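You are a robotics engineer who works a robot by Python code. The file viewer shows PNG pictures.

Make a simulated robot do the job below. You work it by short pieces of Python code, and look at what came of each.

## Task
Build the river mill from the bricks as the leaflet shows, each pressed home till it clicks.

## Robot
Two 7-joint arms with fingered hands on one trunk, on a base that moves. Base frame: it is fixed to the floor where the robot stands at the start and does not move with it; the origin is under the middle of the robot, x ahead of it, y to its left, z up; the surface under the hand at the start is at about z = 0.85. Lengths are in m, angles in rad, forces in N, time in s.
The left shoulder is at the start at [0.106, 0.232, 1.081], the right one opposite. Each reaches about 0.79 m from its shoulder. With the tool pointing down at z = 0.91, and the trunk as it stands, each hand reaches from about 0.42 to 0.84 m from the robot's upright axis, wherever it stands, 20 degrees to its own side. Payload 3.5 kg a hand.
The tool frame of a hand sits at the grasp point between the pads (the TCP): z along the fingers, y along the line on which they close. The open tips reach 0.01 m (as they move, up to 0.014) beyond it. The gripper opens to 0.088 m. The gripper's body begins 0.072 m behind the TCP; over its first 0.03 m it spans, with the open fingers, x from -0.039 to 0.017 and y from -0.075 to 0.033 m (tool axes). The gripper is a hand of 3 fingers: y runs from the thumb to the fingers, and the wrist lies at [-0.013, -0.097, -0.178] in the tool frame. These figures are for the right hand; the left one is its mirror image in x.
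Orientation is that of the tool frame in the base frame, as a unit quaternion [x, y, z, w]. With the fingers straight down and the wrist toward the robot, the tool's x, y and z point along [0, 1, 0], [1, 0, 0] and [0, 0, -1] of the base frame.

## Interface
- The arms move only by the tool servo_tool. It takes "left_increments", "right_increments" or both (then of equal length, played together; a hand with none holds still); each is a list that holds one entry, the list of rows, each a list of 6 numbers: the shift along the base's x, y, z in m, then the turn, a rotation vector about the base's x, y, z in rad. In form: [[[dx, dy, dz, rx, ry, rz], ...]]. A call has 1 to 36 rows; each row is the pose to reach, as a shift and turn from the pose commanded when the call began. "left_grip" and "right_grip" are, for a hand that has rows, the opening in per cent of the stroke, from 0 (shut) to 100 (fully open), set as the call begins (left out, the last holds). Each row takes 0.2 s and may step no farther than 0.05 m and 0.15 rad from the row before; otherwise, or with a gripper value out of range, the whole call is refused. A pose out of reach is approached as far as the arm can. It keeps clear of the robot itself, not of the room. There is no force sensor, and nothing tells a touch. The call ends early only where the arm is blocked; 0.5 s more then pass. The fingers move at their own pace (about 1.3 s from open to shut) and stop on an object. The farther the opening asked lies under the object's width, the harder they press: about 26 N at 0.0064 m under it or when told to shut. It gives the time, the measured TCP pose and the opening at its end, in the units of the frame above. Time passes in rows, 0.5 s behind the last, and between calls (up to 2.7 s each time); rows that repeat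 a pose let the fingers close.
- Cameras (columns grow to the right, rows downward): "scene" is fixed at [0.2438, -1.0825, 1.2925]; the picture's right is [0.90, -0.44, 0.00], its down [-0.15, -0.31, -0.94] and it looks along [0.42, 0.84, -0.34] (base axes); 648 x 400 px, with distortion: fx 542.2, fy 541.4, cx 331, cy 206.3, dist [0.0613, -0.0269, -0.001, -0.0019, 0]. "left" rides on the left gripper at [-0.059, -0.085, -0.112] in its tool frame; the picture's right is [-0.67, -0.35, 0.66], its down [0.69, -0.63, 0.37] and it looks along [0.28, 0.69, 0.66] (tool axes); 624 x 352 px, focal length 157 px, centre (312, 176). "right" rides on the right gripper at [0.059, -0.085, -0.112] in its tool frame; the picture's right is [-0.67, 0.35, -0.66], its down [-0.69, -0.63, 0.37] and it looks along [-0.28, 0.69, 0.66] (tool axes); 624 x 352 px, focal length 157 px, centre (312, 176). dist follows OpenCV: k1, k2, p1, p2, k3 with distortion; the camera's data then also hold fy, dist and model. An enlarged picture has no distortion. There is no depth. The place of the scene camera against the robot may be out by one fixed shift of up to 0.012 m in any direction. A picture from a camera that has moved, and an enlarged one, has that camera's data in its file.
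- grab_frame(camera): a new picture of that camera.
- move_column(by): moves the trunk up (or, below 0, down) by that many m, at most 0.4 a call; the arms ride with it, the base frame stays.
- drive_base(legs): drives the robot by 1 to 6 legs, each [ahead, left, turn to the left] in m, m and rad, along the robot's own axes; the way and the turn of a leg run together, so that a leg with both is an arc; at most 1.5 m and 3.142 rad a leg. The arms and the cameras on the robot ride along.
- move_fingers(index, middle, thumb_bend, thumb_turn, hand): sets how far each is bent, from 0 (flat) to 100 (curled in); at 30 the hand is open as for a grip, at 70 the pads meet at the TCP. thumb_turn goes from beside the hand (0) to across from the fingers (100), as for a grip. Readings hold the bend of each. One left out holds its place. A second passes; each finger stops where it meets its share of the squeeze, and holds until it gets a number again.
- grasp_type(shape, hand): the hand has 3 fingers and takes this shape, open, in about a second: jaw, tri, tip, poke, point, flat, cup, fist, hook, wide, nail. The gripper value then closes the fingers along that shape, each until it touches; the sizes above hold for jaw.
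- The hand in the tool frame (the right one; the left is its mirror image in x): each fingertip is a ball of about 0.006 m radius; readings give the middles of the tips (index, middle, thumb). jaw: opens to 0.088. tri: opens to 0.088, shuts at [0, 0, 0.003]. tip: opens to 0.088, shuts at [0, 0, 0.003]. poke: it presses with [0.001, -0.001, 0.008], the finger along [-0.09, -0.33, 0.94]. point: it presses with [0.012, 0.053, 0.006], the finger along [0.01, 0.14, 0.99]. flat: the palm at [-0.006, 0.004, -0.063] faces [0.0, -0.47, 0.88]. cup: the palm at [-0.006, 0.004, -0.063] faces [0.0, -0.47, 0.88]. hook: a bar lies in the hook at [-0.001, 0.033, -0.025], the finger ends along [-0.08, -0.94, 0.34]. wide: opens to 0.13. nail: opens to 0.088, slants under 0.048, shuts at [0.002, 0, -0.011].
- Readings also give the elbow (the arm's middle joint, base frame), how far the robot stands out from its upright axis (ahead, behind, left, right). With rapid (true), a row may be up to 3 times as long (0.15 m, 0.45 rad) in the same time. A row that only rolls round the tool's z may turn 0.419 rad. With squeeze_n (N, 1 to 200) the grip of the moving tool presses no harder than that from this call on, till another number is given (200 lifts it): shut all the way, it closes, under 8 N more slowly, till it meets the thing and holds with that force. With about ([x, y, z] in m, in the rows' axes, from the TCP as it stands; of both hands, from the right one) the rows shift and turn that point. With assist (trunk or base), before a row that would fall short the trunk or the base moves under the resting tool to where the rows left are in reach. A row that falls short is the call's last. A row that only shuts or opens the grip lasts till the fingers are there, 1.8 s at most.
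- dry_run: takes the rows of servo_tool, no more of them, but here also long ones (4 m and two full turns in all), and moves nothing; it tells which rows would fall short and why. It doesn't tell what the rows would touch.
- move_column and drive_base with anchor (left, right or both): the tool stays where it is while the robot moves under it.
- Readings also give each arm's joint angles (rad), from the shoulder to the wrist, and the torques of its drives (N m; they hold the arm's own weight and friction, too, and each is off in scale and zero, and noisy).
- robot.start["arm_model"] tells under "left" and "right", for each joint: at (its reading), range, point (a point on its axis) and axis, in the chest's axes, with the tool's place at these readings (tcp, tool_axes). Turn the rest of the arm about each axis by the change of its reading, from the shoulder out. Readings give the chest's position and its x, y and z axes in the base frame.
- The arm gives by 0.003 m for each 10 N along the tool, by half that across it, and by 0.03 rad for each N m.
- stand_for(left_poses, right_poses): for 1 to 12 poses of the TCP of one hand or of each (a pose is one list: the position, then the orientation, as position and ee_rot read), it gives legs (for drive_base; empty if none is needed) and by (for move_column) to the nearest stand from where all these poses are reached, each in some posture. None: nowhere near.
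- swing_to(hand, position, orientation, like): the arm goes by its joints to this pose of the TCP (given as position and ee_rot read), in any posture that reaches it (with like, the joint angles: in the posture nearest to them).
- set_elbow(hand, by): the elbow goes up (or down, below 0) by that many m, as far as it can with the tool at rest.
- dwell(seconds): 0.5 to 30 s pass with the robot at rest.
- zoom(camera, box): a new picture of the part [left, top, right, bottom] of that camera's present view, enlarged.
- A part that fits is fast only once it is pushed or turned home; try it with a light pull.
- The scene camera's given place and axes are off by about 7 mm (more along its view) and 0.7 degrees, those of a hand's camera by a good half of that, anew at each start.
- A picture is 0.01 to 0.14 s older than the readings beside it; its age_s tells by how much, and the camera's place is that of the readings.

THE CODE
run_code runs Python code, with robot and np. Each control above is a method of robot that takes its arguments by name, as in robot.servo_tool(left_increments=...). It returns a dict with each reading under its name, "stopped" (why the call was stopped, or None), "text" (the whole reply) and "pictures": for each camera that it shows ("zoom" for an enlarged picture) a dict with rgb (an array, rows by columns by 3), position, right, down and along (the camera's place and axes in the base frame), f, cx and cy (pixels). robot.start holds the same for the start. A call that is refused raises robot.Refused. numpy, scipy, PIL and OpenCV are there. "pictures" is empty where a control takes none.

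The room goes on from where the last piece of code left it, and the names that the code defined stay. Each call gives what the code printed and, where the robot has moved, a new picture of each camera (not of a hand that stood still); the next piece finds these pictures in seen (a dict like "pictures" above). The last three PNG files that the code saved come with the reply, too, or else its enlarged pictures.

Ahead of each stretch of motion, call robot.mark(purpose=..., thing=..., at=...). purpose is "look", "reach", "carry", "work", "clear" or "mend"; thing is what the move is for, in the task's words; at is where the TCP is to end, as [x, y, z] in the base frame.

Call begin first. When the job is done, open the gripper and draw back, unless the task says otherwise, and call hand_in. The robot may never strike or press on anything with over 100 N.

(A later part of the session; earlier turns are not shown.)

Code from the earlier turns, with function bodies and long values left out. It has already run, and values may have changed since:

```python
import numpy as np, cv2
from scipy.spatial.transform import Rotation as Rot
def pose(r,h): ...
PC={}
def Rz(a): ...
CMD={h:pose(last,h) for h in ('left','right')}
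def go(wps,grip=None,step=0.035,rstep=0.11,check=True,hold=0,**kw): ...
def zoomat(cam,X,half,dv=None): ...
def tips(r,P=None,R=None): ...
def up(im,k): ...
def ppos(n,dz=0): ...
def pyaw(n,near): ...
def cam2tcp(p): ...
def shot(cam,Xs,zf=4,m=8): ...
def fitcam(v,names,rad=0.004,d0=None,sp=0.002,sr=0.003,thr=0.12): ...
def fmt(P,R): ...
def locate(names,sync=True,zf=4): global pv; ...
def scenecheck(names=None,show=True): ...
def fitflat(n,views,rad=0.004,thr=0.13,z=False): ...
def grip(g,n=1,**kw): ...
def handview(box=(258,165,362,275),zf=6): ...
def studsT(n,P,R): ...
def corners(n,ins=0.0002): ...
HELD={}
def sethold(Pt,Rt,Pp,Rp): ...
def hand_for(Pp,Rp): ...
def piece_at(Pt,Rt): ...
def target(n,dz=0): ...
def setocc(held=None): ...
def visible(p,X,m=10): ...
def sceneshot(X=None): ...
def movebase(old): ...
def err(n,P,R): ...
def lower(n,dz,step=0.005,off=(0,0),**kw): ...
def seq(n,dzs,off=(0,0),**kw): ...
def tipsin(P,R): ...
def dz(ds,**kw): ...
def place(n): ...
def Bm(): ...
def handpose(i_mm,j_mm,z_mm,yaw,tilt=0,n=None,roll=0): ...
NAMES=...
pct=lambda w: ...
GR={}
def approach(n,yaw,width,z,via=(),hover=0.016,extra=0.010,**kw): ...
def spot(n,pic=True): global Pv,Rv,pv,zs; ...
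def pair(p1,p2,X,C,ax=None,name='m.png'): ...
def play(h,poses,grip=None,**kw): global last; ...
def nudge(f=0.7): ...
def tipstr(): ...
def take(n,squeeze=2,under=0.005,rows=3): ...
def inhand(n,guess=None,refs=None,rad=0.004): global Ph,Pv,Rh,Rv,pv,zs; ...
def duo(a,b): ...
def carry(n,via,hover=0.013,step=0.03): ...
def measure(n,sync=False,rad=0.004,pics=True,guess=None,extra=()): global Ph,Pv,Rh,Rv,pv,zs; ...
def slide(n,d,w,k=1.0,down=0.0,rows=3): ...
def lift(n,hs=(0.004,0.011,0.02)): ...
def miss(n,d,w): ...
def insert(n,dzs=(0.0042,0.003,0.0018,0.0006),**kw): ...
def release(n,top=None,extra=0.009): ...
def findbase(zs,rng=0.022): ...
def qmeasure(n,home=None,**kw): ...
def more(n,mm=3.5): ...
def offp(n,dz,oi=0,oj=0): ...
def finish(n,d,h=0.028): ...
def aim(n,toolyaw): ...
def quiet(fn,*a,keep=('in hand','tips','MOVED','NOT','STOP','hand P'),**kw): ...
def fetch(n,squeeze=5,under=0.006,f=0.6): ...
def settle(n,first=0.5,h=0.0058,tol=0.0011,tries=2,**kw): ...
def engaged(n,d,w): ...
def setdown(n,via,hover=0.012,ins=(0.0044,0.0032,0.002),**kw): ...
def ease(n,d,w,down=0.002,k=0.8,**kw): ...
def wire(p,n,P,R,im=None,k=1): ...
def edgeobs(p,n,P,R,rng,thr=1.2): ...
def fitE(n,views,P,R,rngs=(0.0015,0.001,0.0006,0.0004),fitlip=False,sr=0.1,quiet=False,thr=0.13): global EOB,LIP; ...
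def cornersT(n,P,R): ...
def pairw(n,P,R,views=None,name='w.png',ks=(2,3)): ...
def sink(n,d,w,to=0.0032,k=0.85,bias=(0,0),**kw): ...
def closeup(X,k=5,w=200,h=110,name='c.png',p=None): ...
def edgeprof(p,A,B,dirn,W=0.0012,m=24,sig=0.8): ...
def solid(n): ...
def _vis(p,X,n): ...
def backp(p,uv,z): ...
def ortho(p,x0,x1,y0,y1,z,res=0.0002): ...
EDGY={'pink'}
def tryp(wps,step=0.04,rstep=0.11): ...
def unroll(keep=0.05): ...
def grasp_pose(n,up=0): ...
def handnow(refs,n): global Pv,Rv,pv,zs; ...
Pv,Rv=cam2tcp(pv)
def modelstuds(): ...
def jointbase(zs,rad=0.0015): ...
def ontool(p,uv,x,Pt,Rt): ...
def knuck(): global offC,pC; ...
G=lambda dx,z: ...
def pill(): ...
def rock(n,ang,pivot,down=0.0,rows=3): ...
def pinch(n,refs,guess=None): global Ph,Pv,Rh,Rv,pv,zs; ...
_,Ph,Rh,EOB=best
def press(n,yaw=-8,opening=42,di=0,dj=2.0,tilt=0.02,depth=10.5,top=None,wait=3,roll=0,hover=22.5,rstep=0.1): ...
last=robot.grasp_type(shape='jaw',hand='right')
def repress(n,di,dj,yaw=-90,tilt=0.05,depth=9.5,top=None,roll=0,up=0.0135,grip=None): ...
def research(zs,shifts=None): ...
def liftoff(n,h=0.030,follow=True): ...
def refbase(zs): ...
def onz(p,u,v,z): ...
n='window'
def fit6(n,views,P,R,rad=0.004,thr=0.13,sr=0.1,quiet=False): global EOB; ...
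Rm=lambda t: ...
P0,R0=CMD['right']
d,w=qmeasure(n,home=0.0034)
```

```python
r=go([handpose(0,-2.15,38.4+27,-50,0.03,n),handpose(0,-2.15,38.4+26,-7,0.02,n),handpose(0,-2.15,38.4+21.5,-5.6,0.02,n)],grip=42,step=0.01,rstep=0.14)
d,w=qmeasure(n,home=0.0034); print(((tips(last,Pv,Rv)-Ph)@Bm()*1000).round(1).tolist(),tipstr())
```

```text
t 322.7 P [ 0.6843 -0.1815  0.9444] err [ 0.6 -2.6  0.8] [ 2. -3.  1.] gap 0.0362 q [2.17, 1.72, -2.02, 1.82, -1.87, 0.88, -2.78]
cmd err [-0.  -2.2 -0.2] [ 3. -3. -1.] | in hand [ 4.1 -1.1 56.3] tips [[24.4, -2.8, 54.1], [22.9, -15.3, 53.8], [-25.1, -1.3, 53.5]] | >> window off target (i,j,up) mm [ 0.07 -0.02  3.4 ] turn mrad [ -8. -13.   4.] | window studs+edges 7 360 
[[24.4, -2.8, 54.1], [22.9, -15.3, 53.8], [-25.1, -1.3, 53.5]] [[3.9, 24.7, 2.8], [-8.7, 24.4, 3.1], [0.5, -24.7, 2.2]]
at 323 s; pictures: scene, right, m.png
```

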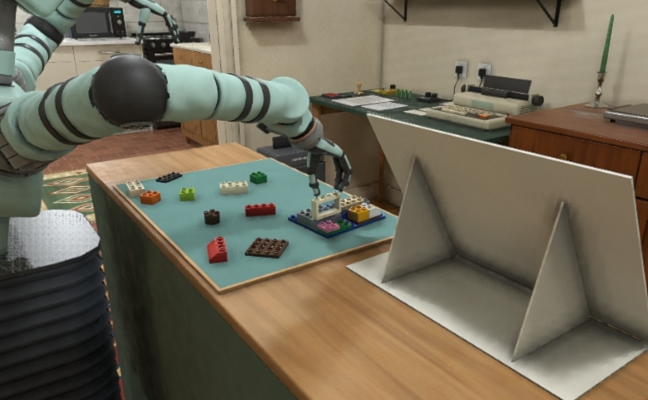

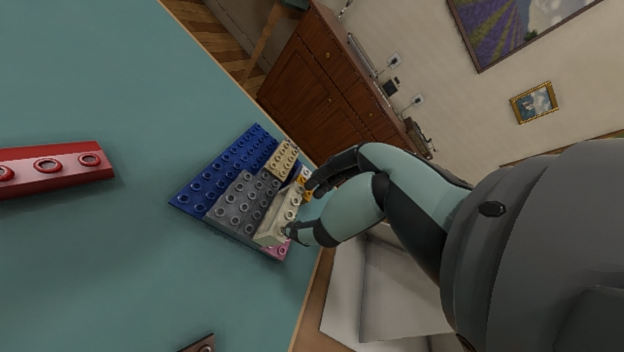

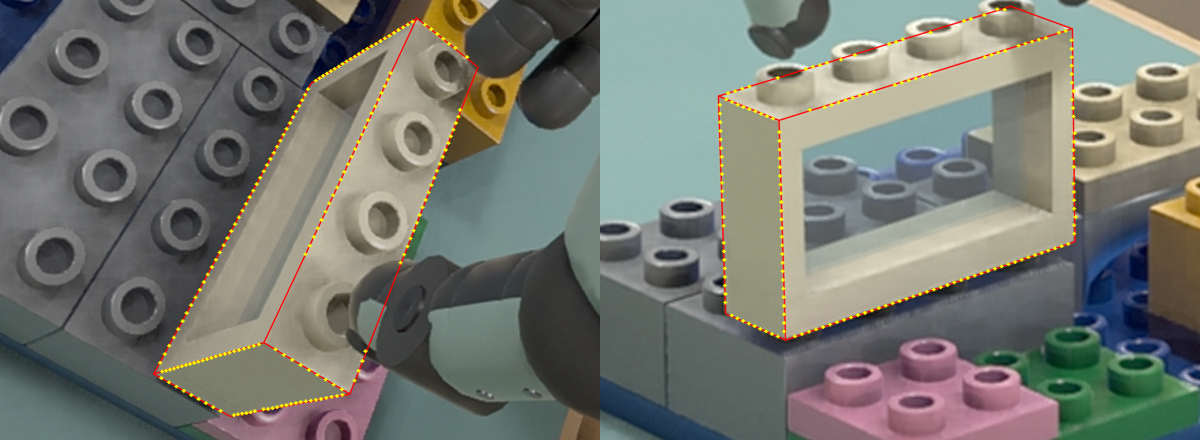

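```python
nudge(0.8); r=play('right',[handpose(0.2,-2.0,38.4+z,-5.2,0.01,n) for z in (18.5,16,13.5,11,8.5,6)]); print(r['right_joint torques'])
d,w=qmeasure(n,home=0.0002); print(((tips(last,Pv,Rv)-Ph)@Bm()*1000).round(1).tolist(),tipstr())
```

```text
t 324.3 P [ 0.6829 -0.1759  0.936 ] err [-0.9  2.8  7.9] [ 2. -1.  2.] gap 0.0374 q [2.14, 1.69, -2.02, 1.8, -1.86, 0.86, -2.78]
[1.04, -2.47, -0.42, 0.4, 0.34, 0.83, -0.21]
cmd err [-0.2  1.2  7.4] [ 2.  0. -0.] | in hand [ 0.6 -0.8 51.5] tips [[25.2, 0.9, 49.0], [23.7, -11.6, 48.6], [-23.6, 0.3, 49.3]] | >> window off target (i,j,up) mm [ 0.12 -0.08  0.31] turn mrad [-42.  -6.   2.] | window studs+edges 5 343 
[[25.2, 0.9, 49.0], [23.7, -11.6, 48.6], [-23.6, 0.3, 49.3]] [[3.9, 24.7, 2.8], [-8.7, 24.4, 3.1], [-1.2, -23.8, 2.0]]
at 324 s; pictures: scene, right, m.png
```

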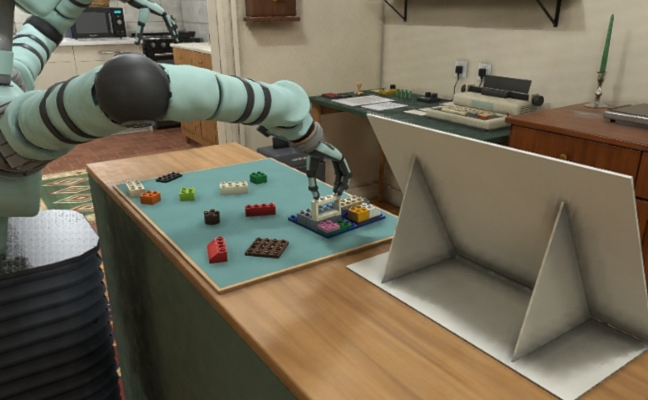

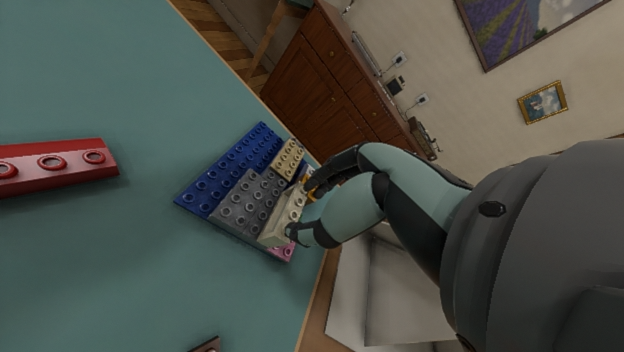

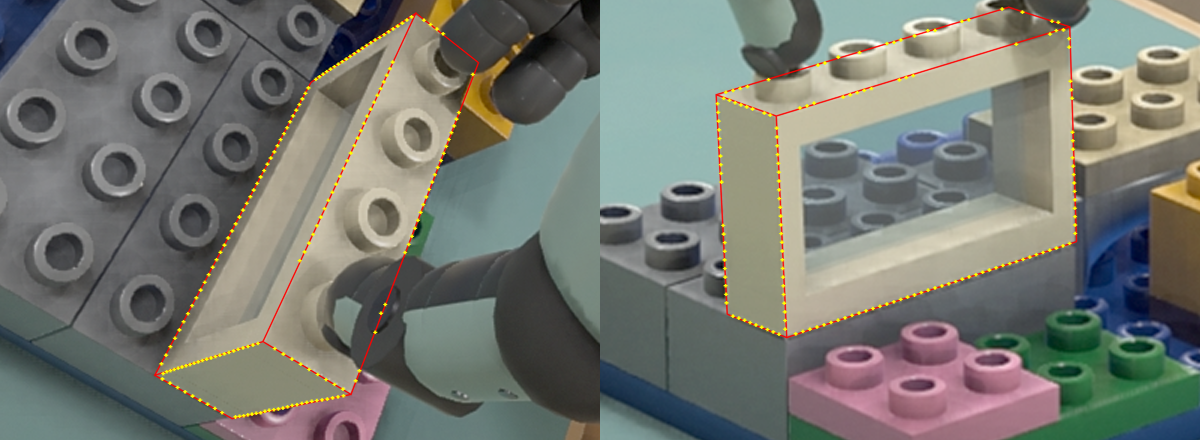

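```python
P0,R0=CMD['right']; J=Bm()[:,1]
r=play('right',[(P0-J*0.0013-[0,0,0.0005],R0),(P0-J*0.0027-[0,0,0.001],R0)]); print(r['right_joint torques'])
d,w=qmeasure(n,home=0.0001); print(((tips(last,Pv,Rv)-Ph)@Bm()*1000).round(1).tolist(),tipstr())
```

```text
t 325.0 P [ 0.6833 -0.1791  0.9367] err [-1.2  2.2  9.6] [3. 0. 4.] gap 0.0365 q [2.14, 1.7, -2.02, 1.8, -1.85, 0.86, -2.79]
[0.45, -1.18, -0.73, -0.08, -0.03, 0.81, -0.16]
cmd err [-0.5  1.2  8.6] [4. 2. 0.] | in hand [ 3.1 -0.6 52.1] tips [[25.3, -0.2, 48.1], [23.4, -14.2, 49.1], [-25.0, -1.1, 49.8]] | >> window off target (i,j,up) mm [ 0.12 -0.05 -0.1 ] turn mrad [-1. -3.  3.] | window studs+edges 5 349 
[[25.3, -0.2, 48.1], [23.4, -14.2, 49.1], [-25.0, -1.1, 49.8]] [[5.4, 25.0, 4.2], [-8.7, 24.4, 3.1], [0.0, -25.0, 2.0]]
at 325 s; pictures: scene, m.png
```

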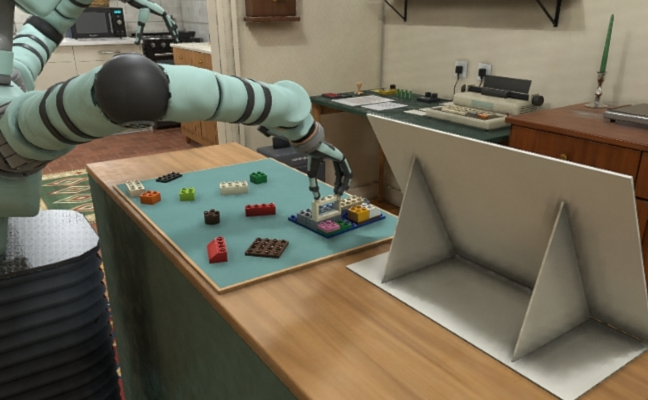

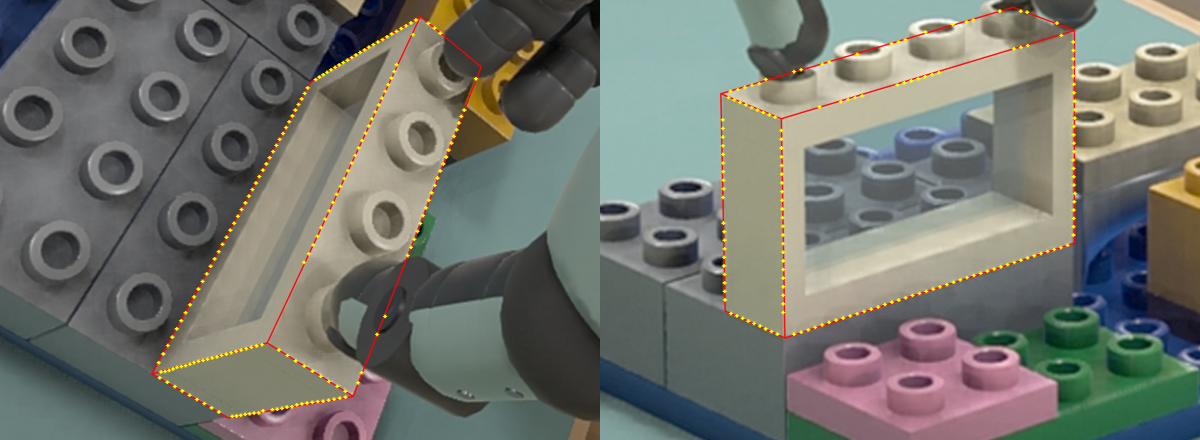

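```python
ok=liftoff(n,h=0.032,follow=False)
n='creamA'; print(np.degrees(PC[n]['pose'][3]),GR['greyA'],GR['greyB'])
for y,ym in ((-88,-30),(92,35)):
    GR[n]=dict(yaw=y,width=0.064,z=0.016,extra=0.010,dx=0.0015,dy=0.0004)
    print(y,pyaw(n,y),tryp([(np.array([0.62,-0.04,0.965]),-5 if y<0 else 15),(np.array([0.50,0.14,0.94]),ym*1.8),grasp_pose(n,0.04),grasp_pose(n,0)]))
for k in ('creamA','creamB'): print(k,tryp([handpose(0,0,45,0,0,k),handpose(0,0,16,0,0,k)]))
```

```text
t 326.6 P [ 0.6829 -0.1804  0.9603] err [-1.6  0.9  1.2] [ 2. -1.  2.] gap 0.0349 q [2.18, 1.72, -1.98, 1.8, -1.84, 0.94, -2.85]
cmd err [-0.7 -0.5  1. ] [ 3. -2. -1.] | in hand [ 4.9 -0.7 76.5] tips [[23.5, -2.2, 72.8], [22.8, -15.9, 73.7], [-26.1, -3.1, 73.6]] | >> window off target (i,j,up) mm [ 0.12 -0.03 -0.07] turn mrad [-0. -2.  3.] | window studs+edges 8 384 
window HOME
-87.9678425564416 {'yaw': -8, 'width': 0.064, 'z': 0.016, 'extra': 0.011} {'yaw': -97, 'width': 0.064, 'z': 0.016, 'extra': 0.011}
-88 -87.9678425564416 every row is in reach
92 92.0321574435584 every row is in reach
creamA every row is in reach
creamB every row is in reach
at 327 s; pictures: scene, right, m.png
```

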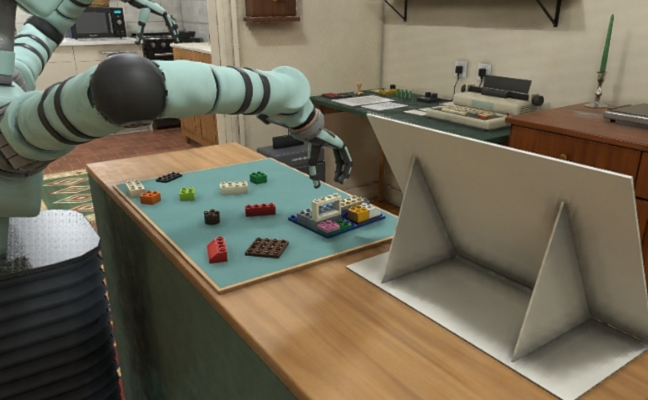

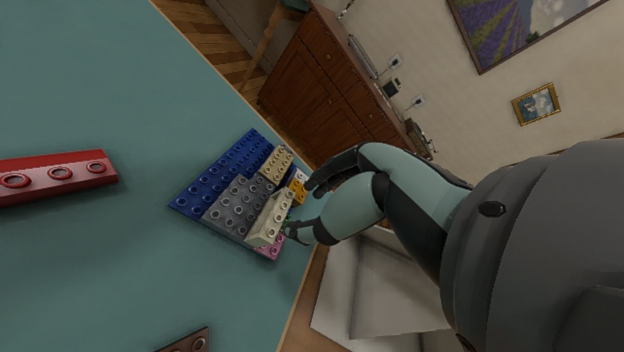

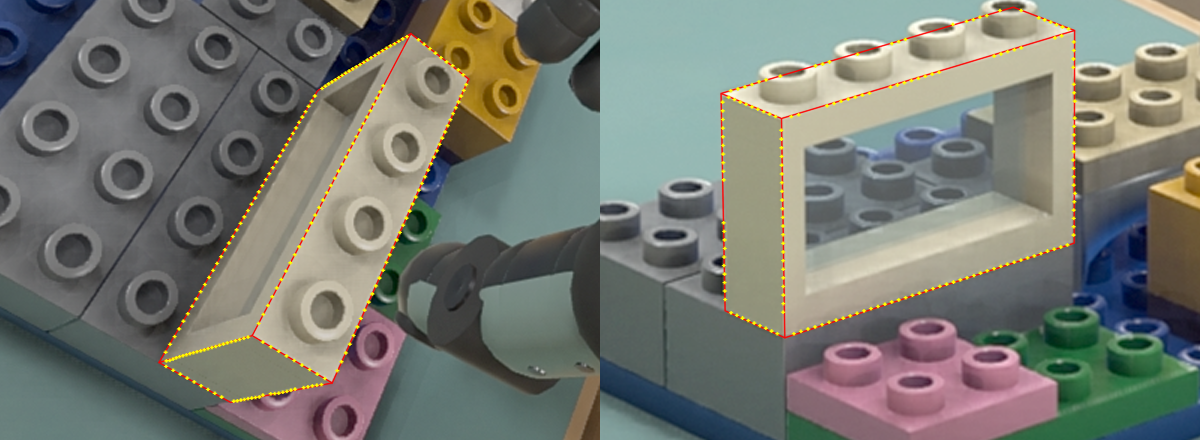

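```python
r=approach(n,-88,0.064,0.016,via=[(np.array([0.64,-0.07,0.965]),-8),(np.array([0.50,0.14,0.94]),-54)],hover=0.018,extra=0.011,dx=0.0015,dy=0.0004)
if r and not r.get('bad'): spot(n)
```

```text
t 330.9 P [0.3736 0.2163 0.8934] err [-1.9  0.   1.3] [ 6. -2.  5.] gap 0.0718 q [2.17, 0.22, -1.56, 1.77, -1.85, 2.26, -0.38]
right fit {'blackP': 8, 'orange': 4, 'lime': 4, 'creamA': 7} drop 0 rms 0.24 d [-0.6 -0.2  0.6 -2.3 -1.9  1.7]
creamA studs [7, 1] drop 0 rms 0.13 pose [374.  216.6 858.1] -88.0
hand P [374.5 217.6 893.1] yaw -87.83 tilt mrad [ 9.5 -2. ] | cmd err [-1.   1.3  0.9] [10. -2.  2.]
tips vs piece (tool x,y,-up) [[5.9, 42.2, -31.9], [-7.5, 40.9, -31.9], [0.6, -44.5, -32.1]]
at 331 s; pictures: scene, right, m.png
```

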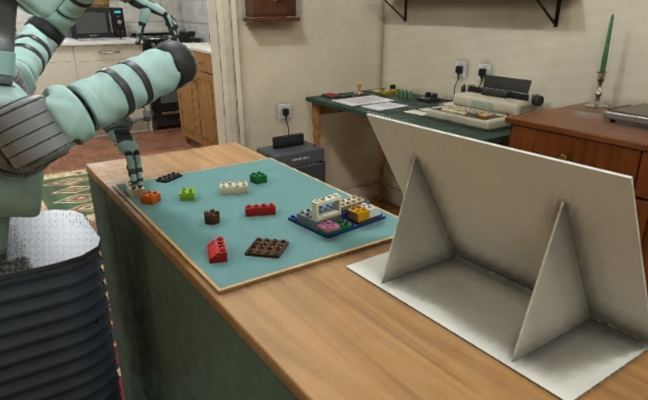

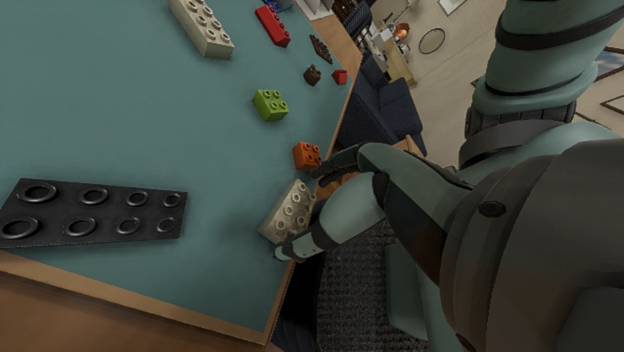

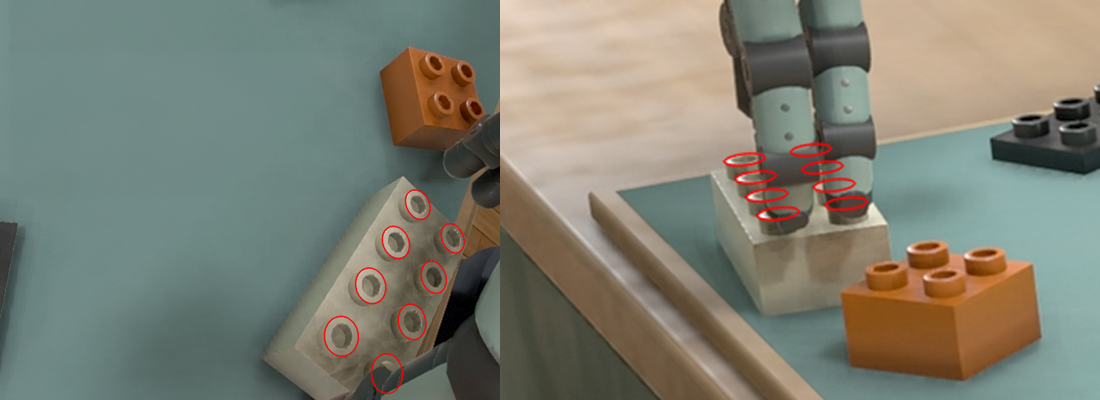

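```python
nudge(0.6); r=take(n,squeeze=5,under=0.006)
if r:
    Pt,Rt=pose(last,'right'); sethold(Pt,Rt,ppos(n),Rz(PC[n]['pose'][3])); aim(n,0)
    k=quiet(lift,n,(0.005,0.014,0.026),keep=('in hand','NOT',n+' studs')); print(HELD['R'].round(3))
```

```text
t 331.9 P [0.3755 0.2142 0.8739] err [-0.  -2.  -0.2] [2. 2. 7.] gap 0.0718 q [2.13, 0.2, -1.59, 1.76, -1.87, 2.23, -0.35]
t 333.0 P [0.3756 0.2142 0.8742] err [ 0.1 -2.   0.1] [2. 2. 7.] gap 0.0582 q [2.13, 0.2, -1.59, 1.77, -1.87, 2.23, -0.35]
tips [[5.2, 34.9, 3.3], [-8.8, 36.8, 3.3], [0.0, -36.7, 2.3]]
aim (2, 5, 0.0192, 0) off 0.4
creamA studs [7, 0] drop 0 rms 0.12 P [374.8 217.2 884.7] yaw -88.31 up [ -3. -15.] sd [0.2 0.3 0.3 4.1 4.8 1.9] | in hand [ 0.1 -0.3 14.5] tips in piece [[35.0, 5.5, 11.5], [37.0, -8.5, 11.6], [-36.5, -0.3, 11.8]] cmd err [-0.7  0.6 -1. ]
[[-0.009  1.    -0.005]
 [ 1.     0.009  0.01 ]
 [ 0.01  -0.005 -1.   ]]
at 334 s; pictures: scene, right, m.png
```

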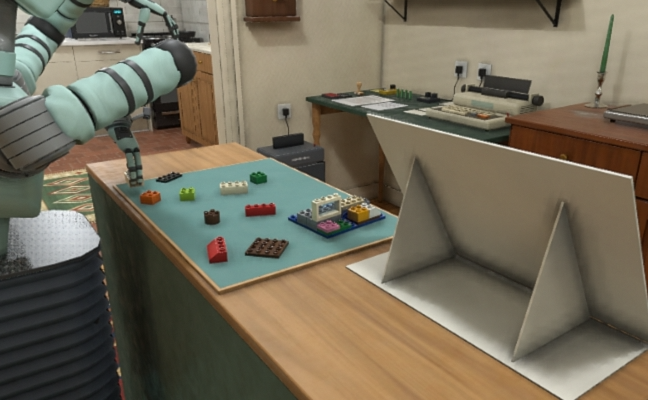

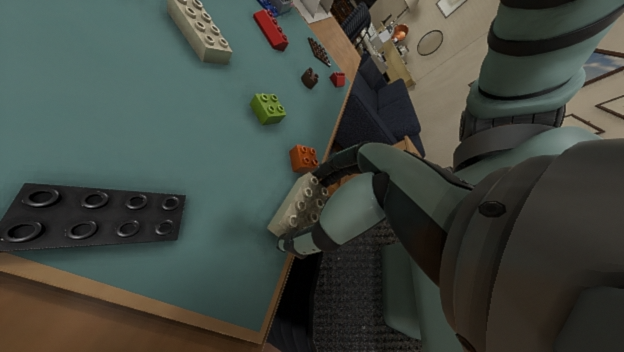

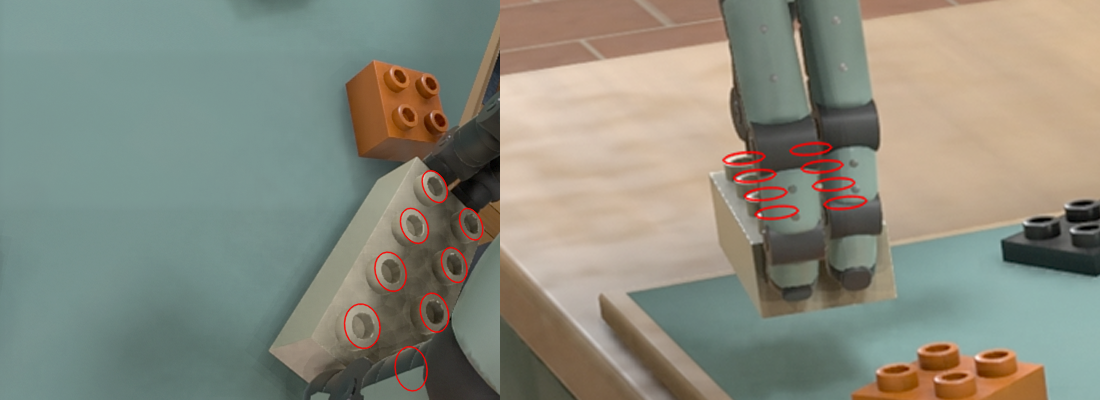

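```python
EDGY|={'creamA','creamB'}
wp=[(np.array([0.40,0.205,0.92]),-80),(np.array([0.56,0.10,0.93]),-30),(np.array([0.645,-0.06,0.935]),5),offp(n,0.028,0,0.006),offp(n,0.012,0,0.001)]
r=go(wp,step=0.035,rstep=0.11)
if r and not r.get('bad'): d,w=qmeasure(n)
```

```text
t 338.7 P [ 0.6724 -0.1365  0.9093] err [-0.7  0.5 -0.9] [ 3. -7. -2.] gap 0.0598 q [2.16, 1.64, -2.1, 1.9, -1.94, 0.76, -2.65]
cmd err [ 0.7 -0.  -0.9] [ 2. -6. -4.] | in hand [ 0.1  0.2 15.2] tips [[34.5, 5.3, 12.5], [36.5, -8.7, 12.6], [-37.1, -0.5, 11.9]] | >> creamA off target (i,j,up) mm [ 1.27  0.9  10.32] turn mrad [ 11. -18.   1.] | creamA studs [7, 7] drop 0 rms 0.17 | creamA studs+edges 14 236 moved 0.1
at 339 s; pictures: scene, right, m.png
```

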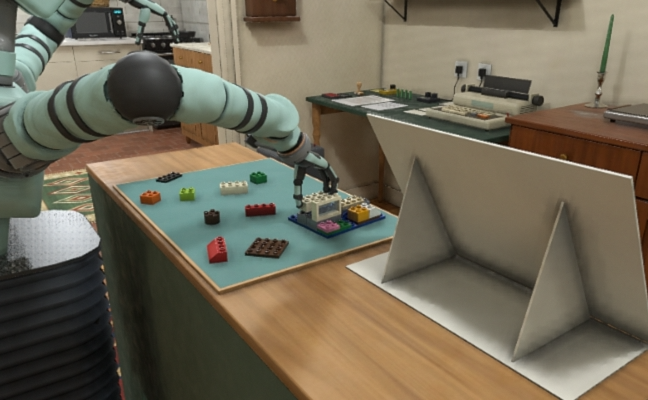

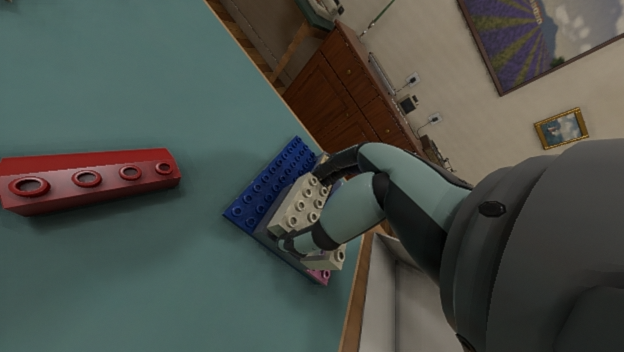

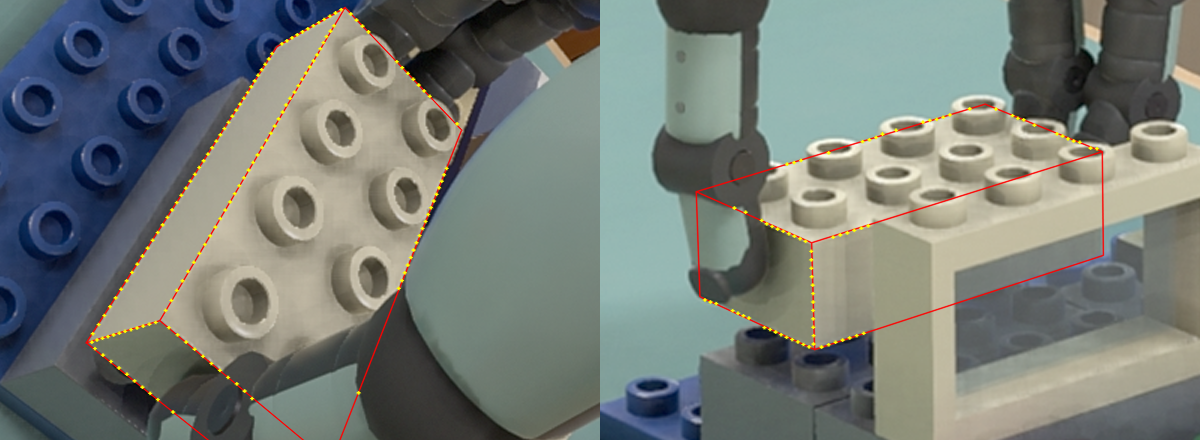

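```python
nudge(0.6); go([offp(n,0.0075),offp(n,0.0052)],step=0.004,rstep=0.03,check=False); d,w=qmeasure(n)
```

```text
t 339.4 P [ 0.6724 -0.1383  0.904 ] err [-0.7 -0.3 -0.2] [1. 1. 1.] gap 0.0595 q [2.15, 1.63, -2.1, 1.89, -1.94, 0.77, -2.66]
cmd err [ 0.7 -1.3 -0.7] [ 1.  3. -0.] | in hand [-0.4  0.5 15.1] tips [[34.4, 5.9, 11.6], [36.4, -8.1, 11.8], [-37.1, 0.2, 12.5]] | >> creamA off target (i,j,up) mm [ 0.58 -1.93  4.7 ] turn mrad [-34.  -1.   2.] | creamA studs [7, 4] drop 0 rms 0.19 | creamA studs+edges 11 244 moved 0.17
at 339 s; pictures: scene, right, m.png
```

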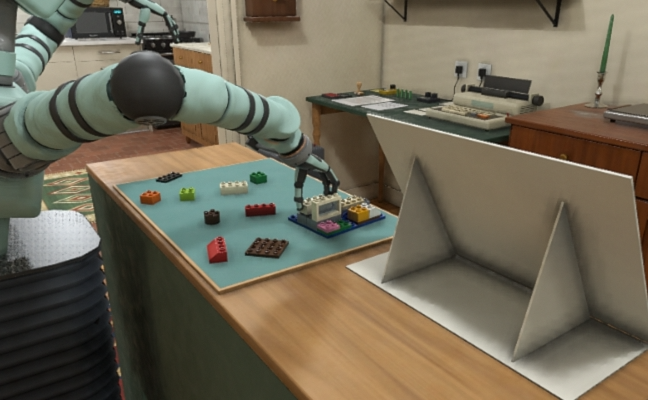

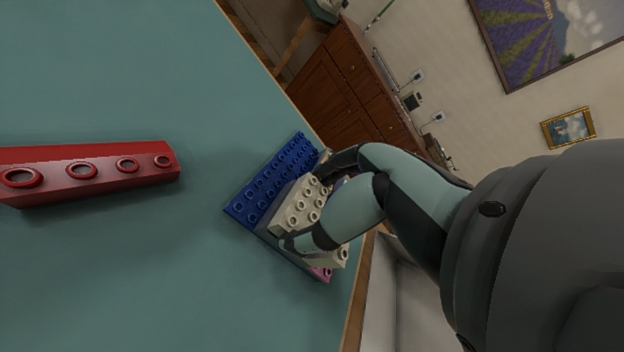

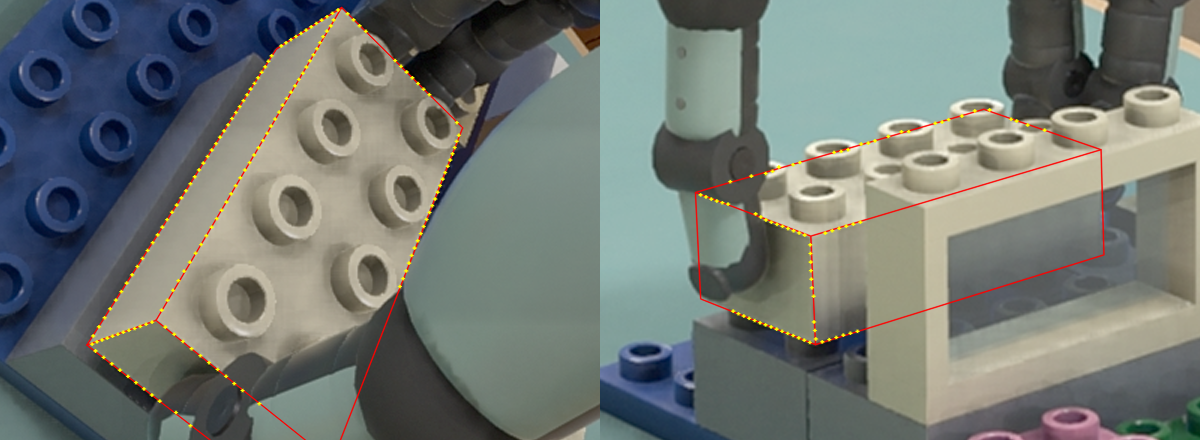

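```python
def fix(n,to,k=0.85,rows=2,bias=(0,0)):
    """level the held piece and take out most of its offset, ending at height 'to'"""
    nudge(k); P0,R0=CMD['right']; P1,R1=offp(n,to,*bias); rv=Rot.from_matrix(R1@R0.T).as_rotvec()
    play('right',[(P0+(P1-P0)*t,Rot.from_rotvec(rv*t).as_matrix()@R0) for t in np.linspace(0,1,rows+1)[1:]]); return qmeasure(n)
d,w=fix(n,0.0044)
```

```text
t 340.9 P [ 0.6704 -0.1376  0.9035] err [-2.4  0.5  0.3] [ 2. -2.  4.] gap 0.0595 q [2.14, 1.64, -2.09, 1.89, -1.89, 0.74, -2.68]
cmd err [-1.1 -0.2 -0.5] [ 1. -3.  2.] | in hand [-0.4  0.4 14.9] tips [[34.5, 5.5, 11.7], [36.4, -8.5, 11.4], [-37.1, -0.3, 12.3]] | >> creamA off target (i,j,up) mm [-1.09  0.12  4.07] turn mrad [-2. -2.  2.] | creamA studs [7, 4] drop 0 rms 0.1 | creamA studs+edges 11 232 moved 0.11
at 341 s; pictures: scene, m.png
```

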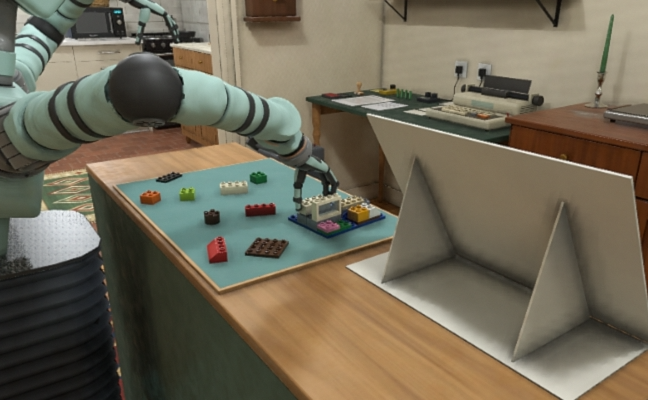

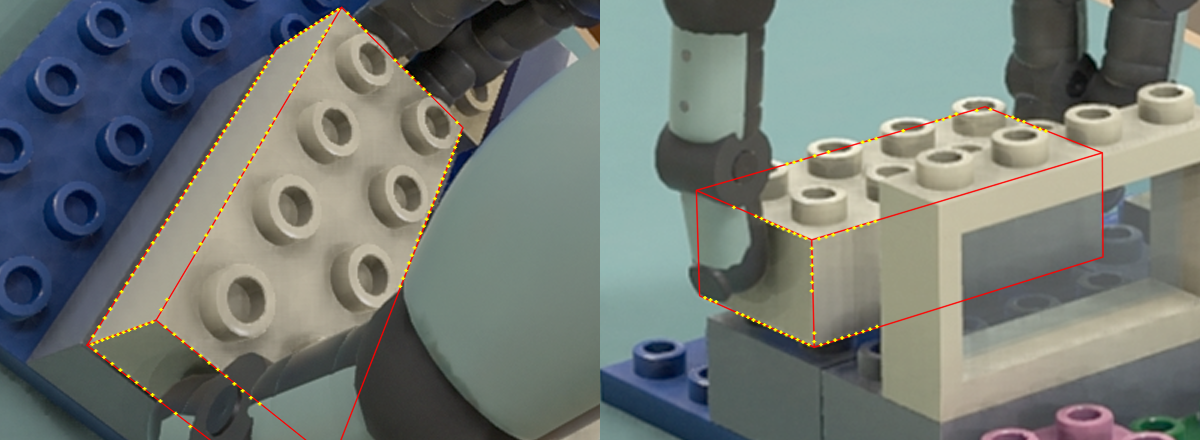

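```python
slide(n,d,w,k=0.95,down=0.0005,rows=2); d,w=qmeasure(n)
```

```text
t 341.5 P [ 0.672  -0.1382  0.9024] err [-1.9 -0.3 -0.3] [ 2. -2.  6.] gap 0.0593 q [2.14, 1.64, -2.09, 1.88, -1.88, 0.74, -2.68]
BASE MOVED [-0.5 -0.1  0.   1.9] 26 | cmd err [-1.4 -0.3 -0.4] [ 1. -3.  4.] | in hand [-0.4  0.4 14.9] tips [[34.5, 5.5, 11.6], [36.5, -8.5, 11.3], [-37.0, -0.2, 12.2]] | >> creamA off target (i,j,up) mm [ 0.04 -0.06  3.67] turn mrad [-4. -0.  0.] | creamA studs [7, 4] drop 0 rms 0.15 | creamA studs+edges 11 230 moved 0.14
at 342 s; pictures: scene, m.png
```

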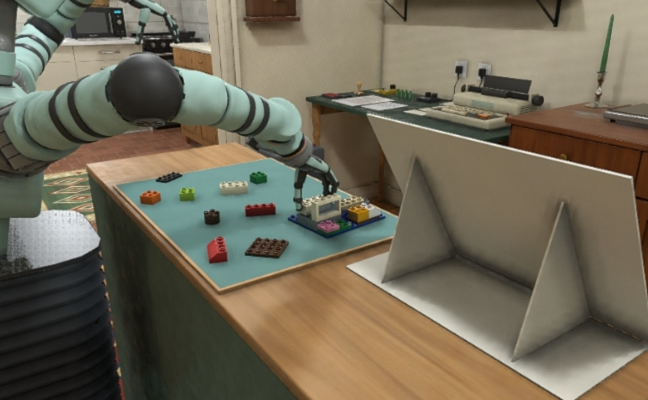

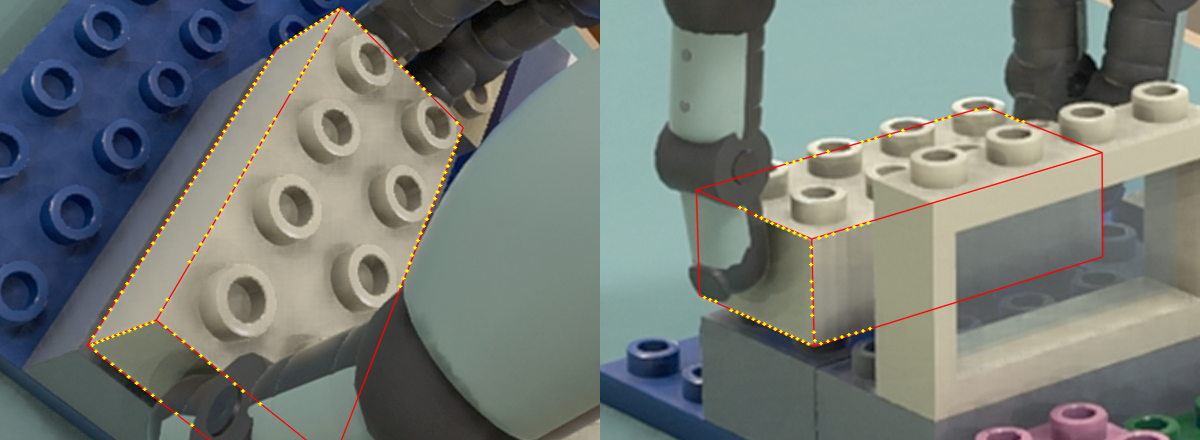

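```python
def letgo(n,push=0.0012,extra=0.009,**kw):
    P0,R0=CMD['right']; play('right',[(P0-[0,0,push],R0)]); release(n,extra=extra,**kw); return qmeasure(n,home=0.0034,pics=False)
d,w=letgo(n)
if engaged(n,d,w):
    nudge(0.7); d,w=press(n,yaw=-8,opening=42,dj=2.0,tilt=0.02,depth=10.5,wait=3,hover=23)
```

```text
t 341.8 P [ 0.6721 -0.1382  0.9022] err [-1.8 -0.3  0.7] [ 2. -2.  6.] gap 0.0593 q [2.14, 1.64, -2.09, 1.88, -1.88, 0.74, -2.68]
t 344.2 P [ 0.6727 -0.1372  0.9254] err [-1.2  0.7 -0.5] [ 2. -2.  6.] gap 0.0707 q [2.18, 1.66, -2.06, 1.88, -1.84, 0.81, -2.75]
cmd err [-0.2  0.2 -0.7] [ 0. -4.  5.] | in hand [-1.  -0.9 37.9] tips [[43.6, 6.1, 35.4], [43.4, -8.1, 34.7], [-41.8, 0.1, 35.7]] | >> creamA off target (i,j,up) mm [ 0.11 -0.03  3.52] turn mrad [-4.  4.  0.] | creamA studs [7, 5] drop 0 rms 0.08 | creamA studs+edges 12 286 moved 0.18 
t 346.6 P [ 0.6723 -0.1351  0.9174] err [ 0.   1.2 13. ] [-7. -3.  1.] gap 0.0379 q [2.16, 1.63, -2.06, 1.93, -2.1, 0.87, -2.43]
torque q1 -2.78
cmd err [ 0.3  0.9 12.2] [-4. -3. -1.] | in hand [-2.8 -0.6 32.3] tips [[25.6, 4.4, 30.0], [23.0, -10.1, 29.5], [-23.0, 4.5, 30.0]] | >> creamA off target (i,j,up) mm [ 0.18 -0.15  0.57] turn mrad [-14. -17.   0.] | creamA studs [4, 4] drop 0 rms 0.22 | creamA studs+edges 8 283 moved 0.14 
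tips [[25.6, 4.4, 30.0], [23.0, -10.1, 29.5], [-23.0, 4.5, 30.0]]
at 347 s; pictures: scene, right, m.png
```

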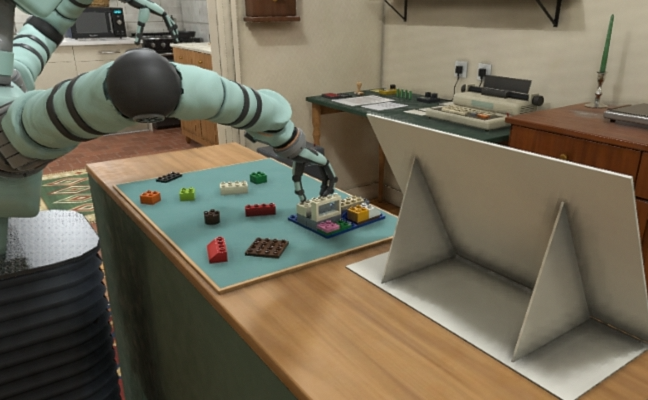

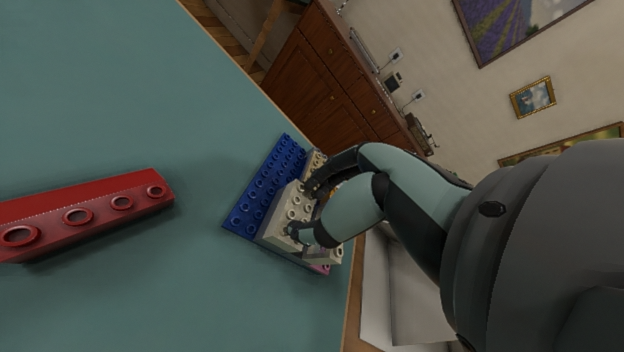

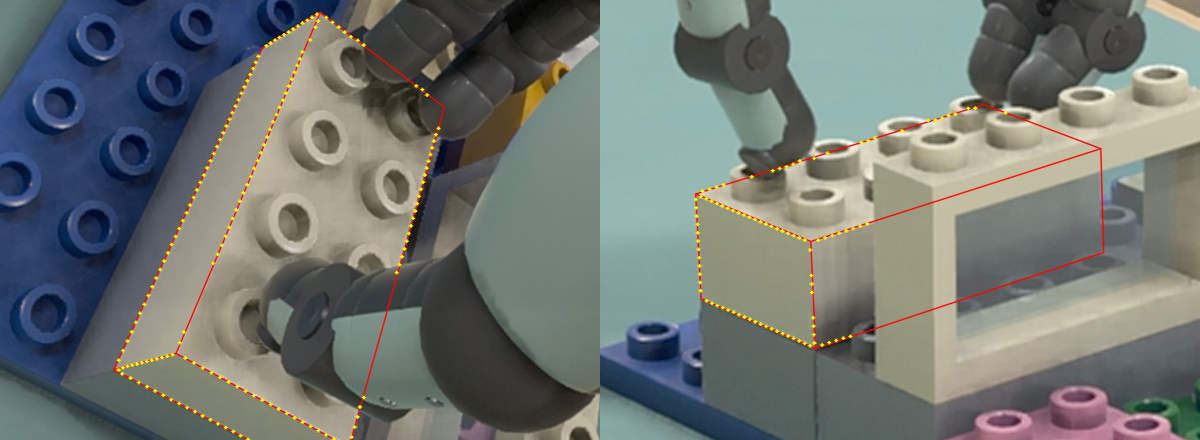

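```python
d,w=rock(n,[0.04,0.04,0],tips(last,Pv,Rv)[2]-[0,0,0.005],down=-0.0005)
```

```text
t 347.7 P [ 0.6736 -0.1364  0.916 ] err [ 1.   0.1 12.1] [ -1. -13.   4.] gap 0.0373 q [2.15, 1.62, -2.06, 1.89, -1.99, 0.86, -2.52]
torque q1 -1.97
cmd err [ 1.7 -0.1 12.4] [ -3. -12.   3.] | in hand [-2.4 -1.1 32.6] tips [[27.0, 2.9, 29.6], [23.5, -10.4, 28.9], [-23.0, 5.4, 30.2]] | >> creamA off target (i,j,up) mm [ 0.14 -0.09 -0.05] turn mrad [-2. -3.  1.] | creamA studs [4, 4] drop 0 rms 0.35 | creamA studs+edges 8 268 moved 0.28 
[[27.0, 2.9, 29.6], [23.5, -10.4, 28.9], [-23.0, 5.4, 30.2]]
at 348 s; pictures: scene, m.png
```

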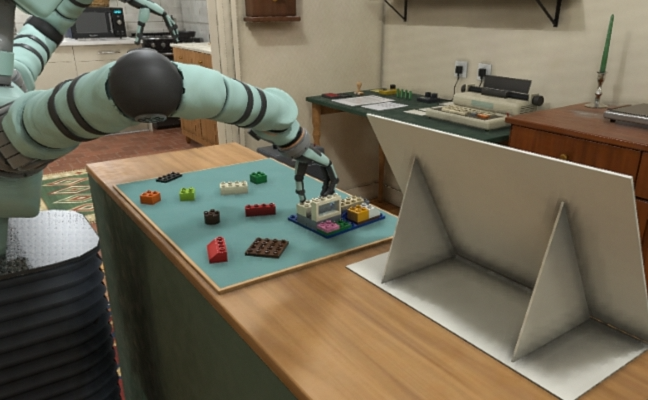

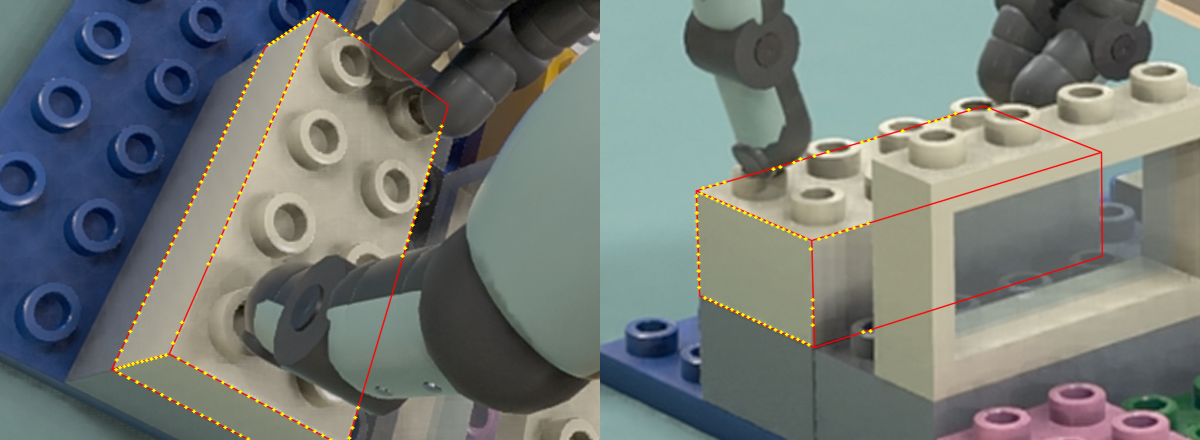

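```python
ok=liftoff(n,h=0.034,follow=False)
if ok:
    n='creamB'
    r=approach(n,-13,0.064,0.016,via=[(np.array([0.655,-0.07,0.945]),3)],hover=0.018,extra=0.011,dx=0.0022,dy=0.0004)
    if r and not r.get('bad'): spot(n)
```

```text
t 349.5 P [ 0.6702 -0.1356  0.9411] err [-2.4  0.9  3.2] [-1. -2.  4.] gap 0.0368 q [2.21, 1.65, -2.03, 1.9, -1.95, 0.95, -2.59]
cmd err [-1.8  0.8  1.9] [-3. -5.  3.] | in hand [-4.4  2.9 56.1] tips [[22.2, 4.7, 52.1], [21.3, -8.7, 52.5], [-26.1, 6.2, 54.5]] | >> creamA off target (i,j,up) mm [ 0.12 -0.01 -0.08] turn mrad [-2. -0.  0.] | creamA studs [6, 5] drop 0 rms 0.2 | creamA studs+edges 11 294 moved 0.24 
creamA HOME
t 352.2 P [0.5801 0.1208 0.8938] err [-3.2 -2.   1.7] [ 0.  3. -1.] gap 0.0738 q [2.22, 0.84, -1.91, 2.07, -2.37, 1.55, -1.47]
right fit {'green': 4, 'creamB': 7} drop 0 rms 0.07 d [-0.7  0.   1.6 -0.5  0.8 -0.3]
creamB studs [7, 8] drop 0 rms 0.07 pose [582.4 120.8 858.1] 166.81
hand P [581.1 121.1 892.7] yaw -13.24 tilt mrad [0.4 3.6] | cmd err [-2.2 -1.7  0.6] [ 0.  4. -1.]
tips vs piece (tool x,y,-up) [[5.1, 41.2, -32.0], [-8.2, 40.8, -32.0], [0.6, -45.5, -33.2]]
at 352 s; pictures: scene, right, m.png
```

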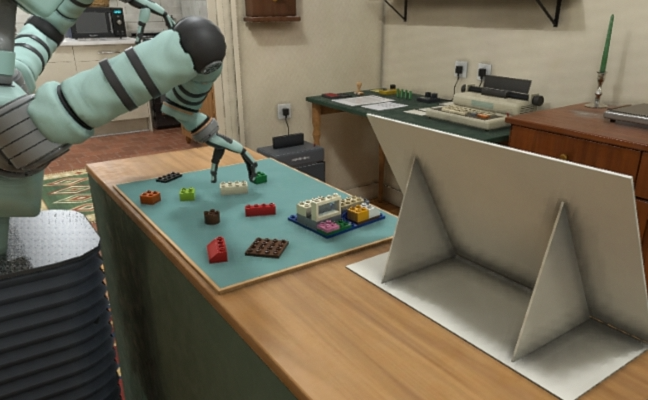

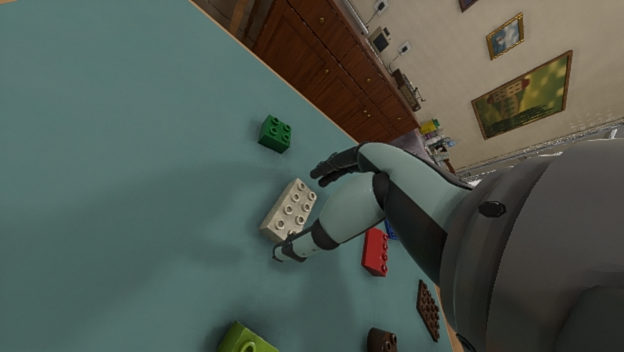

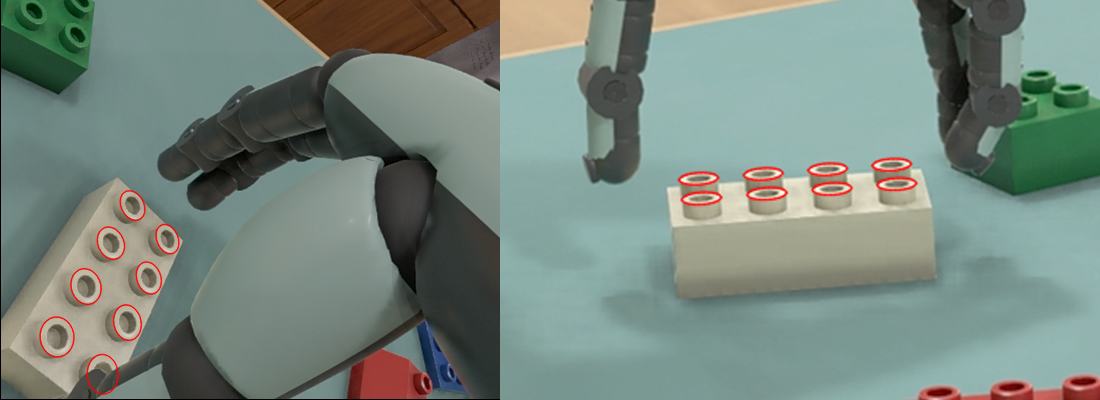

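```python
nudge(0.6); r=take(n,squeeze=5,under=0.006)
if r:
    Pt,Rt=pose(last,'right'); sethold(Pt,Rt,ppos(n),Rz(PC[n]['pose'][3])); aim(n,0)
    robot.mark(purpose='carry',thing=NAMES[n],at=hand_for(*target(n))[0].tolist())
    dz([0.005,0.014,0.026]); pinch(n,['green','redA','round'],guess=piece_at(*pose(last,'right')))
    if abs(HELD['p'][2]-0.0155)<0.003:
        r=go([(np.array([0.595,0.095,0.93]),-9),(np.array([0.65,-0.05,0.952]),8),offp(n,0.028,0,0.006),offp(n,0.012,0,0.001)],step=0.032,rstep=0.11)
        if r and not r.get('bad'): d,w=qmeasure(n)
```

```text
t 353.2 P [0.5854 0.1241 0.8754] err [2.1 1.3 1.3] [ 0.  3. -1.] gap 0.0738 q [2.19, 0.81, -1.92, 2.05, -2.4, 1.53, -1.44]
t 354.4 P [0.5853 0.1241 0.8755] err [2.  1.3 1.4] [ 2.  4. -1.] gap 0.0585 q [2.19, 0.81, -1.92, 2.05, -2.4, 1.53, -1.44]
tips [[5.7, 36.4, 3.0], [-9.4, 36.3, 3.0], [0.4, -36.3, 2.2]]
aim (2, 5, 0.0384, 180) off 0.0
t 355.5 P [0.5857 0.1235 0.9005] err [2.4 0.7 0.4] [ 2.  4. -1.] gap 0.0585 q [2.24, 0.84, -1.9, 2.05, -2.35, 1.55, -1.5]
[12.18, 2.29, 4.66, -2.01, -0.33, 0.08, -0.01] [[5.2, 35.2, 3.0], [-9.4, 36.3, 3.0], [0.4, -36.3, 2.2]]

creamB studs [7, 7] drop 0 rms 0.18 P [584.4 120.2 884.1] yaw 166.63 up [ -4. -27.] sd [0.1 0.1 0.  3.3 2.  1.4]
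creamB studs+edges 14 254 moved 0.09  P 
piece [584.4 120.1 884.1] up [-20.   4.] in hand [-3.7  0.3 16.2] tips in piece [[-34.9, -9.1, 13.1], [-36.0, 5.4, 13.4], [36.6, -4.3, 13.9]] cmd err [1.6 1.  0.2]
t 359.1 P [ 0.6709 -0.1294  0.9333] err [-0.3  4.1  2.2] [-7.  1.  1.] gap 0.0597 q [2.14, 1.64, -2.0, 1.91, -1.95, 0.89, -2.69]
cmd err [0.1 3.  2. ] [-6. -2. -1.] | in hand [-3.1  0.4 16.5] tips [[35.9, 8.4, 14.1], [35.6, -5.9, 12.9], [-37.3, 3.8, 13.0]] | >> creamB off target (i,j,up) mm [ 0.85  4.36 13.78] turn mrad [12. -6. -9.] | creamB studs [7, 7] drop 0 rms 0.28 | creamB studs+edges 14 283 moved 0.15
at 359 s; pictures: scene, right, w.png, m.png
```

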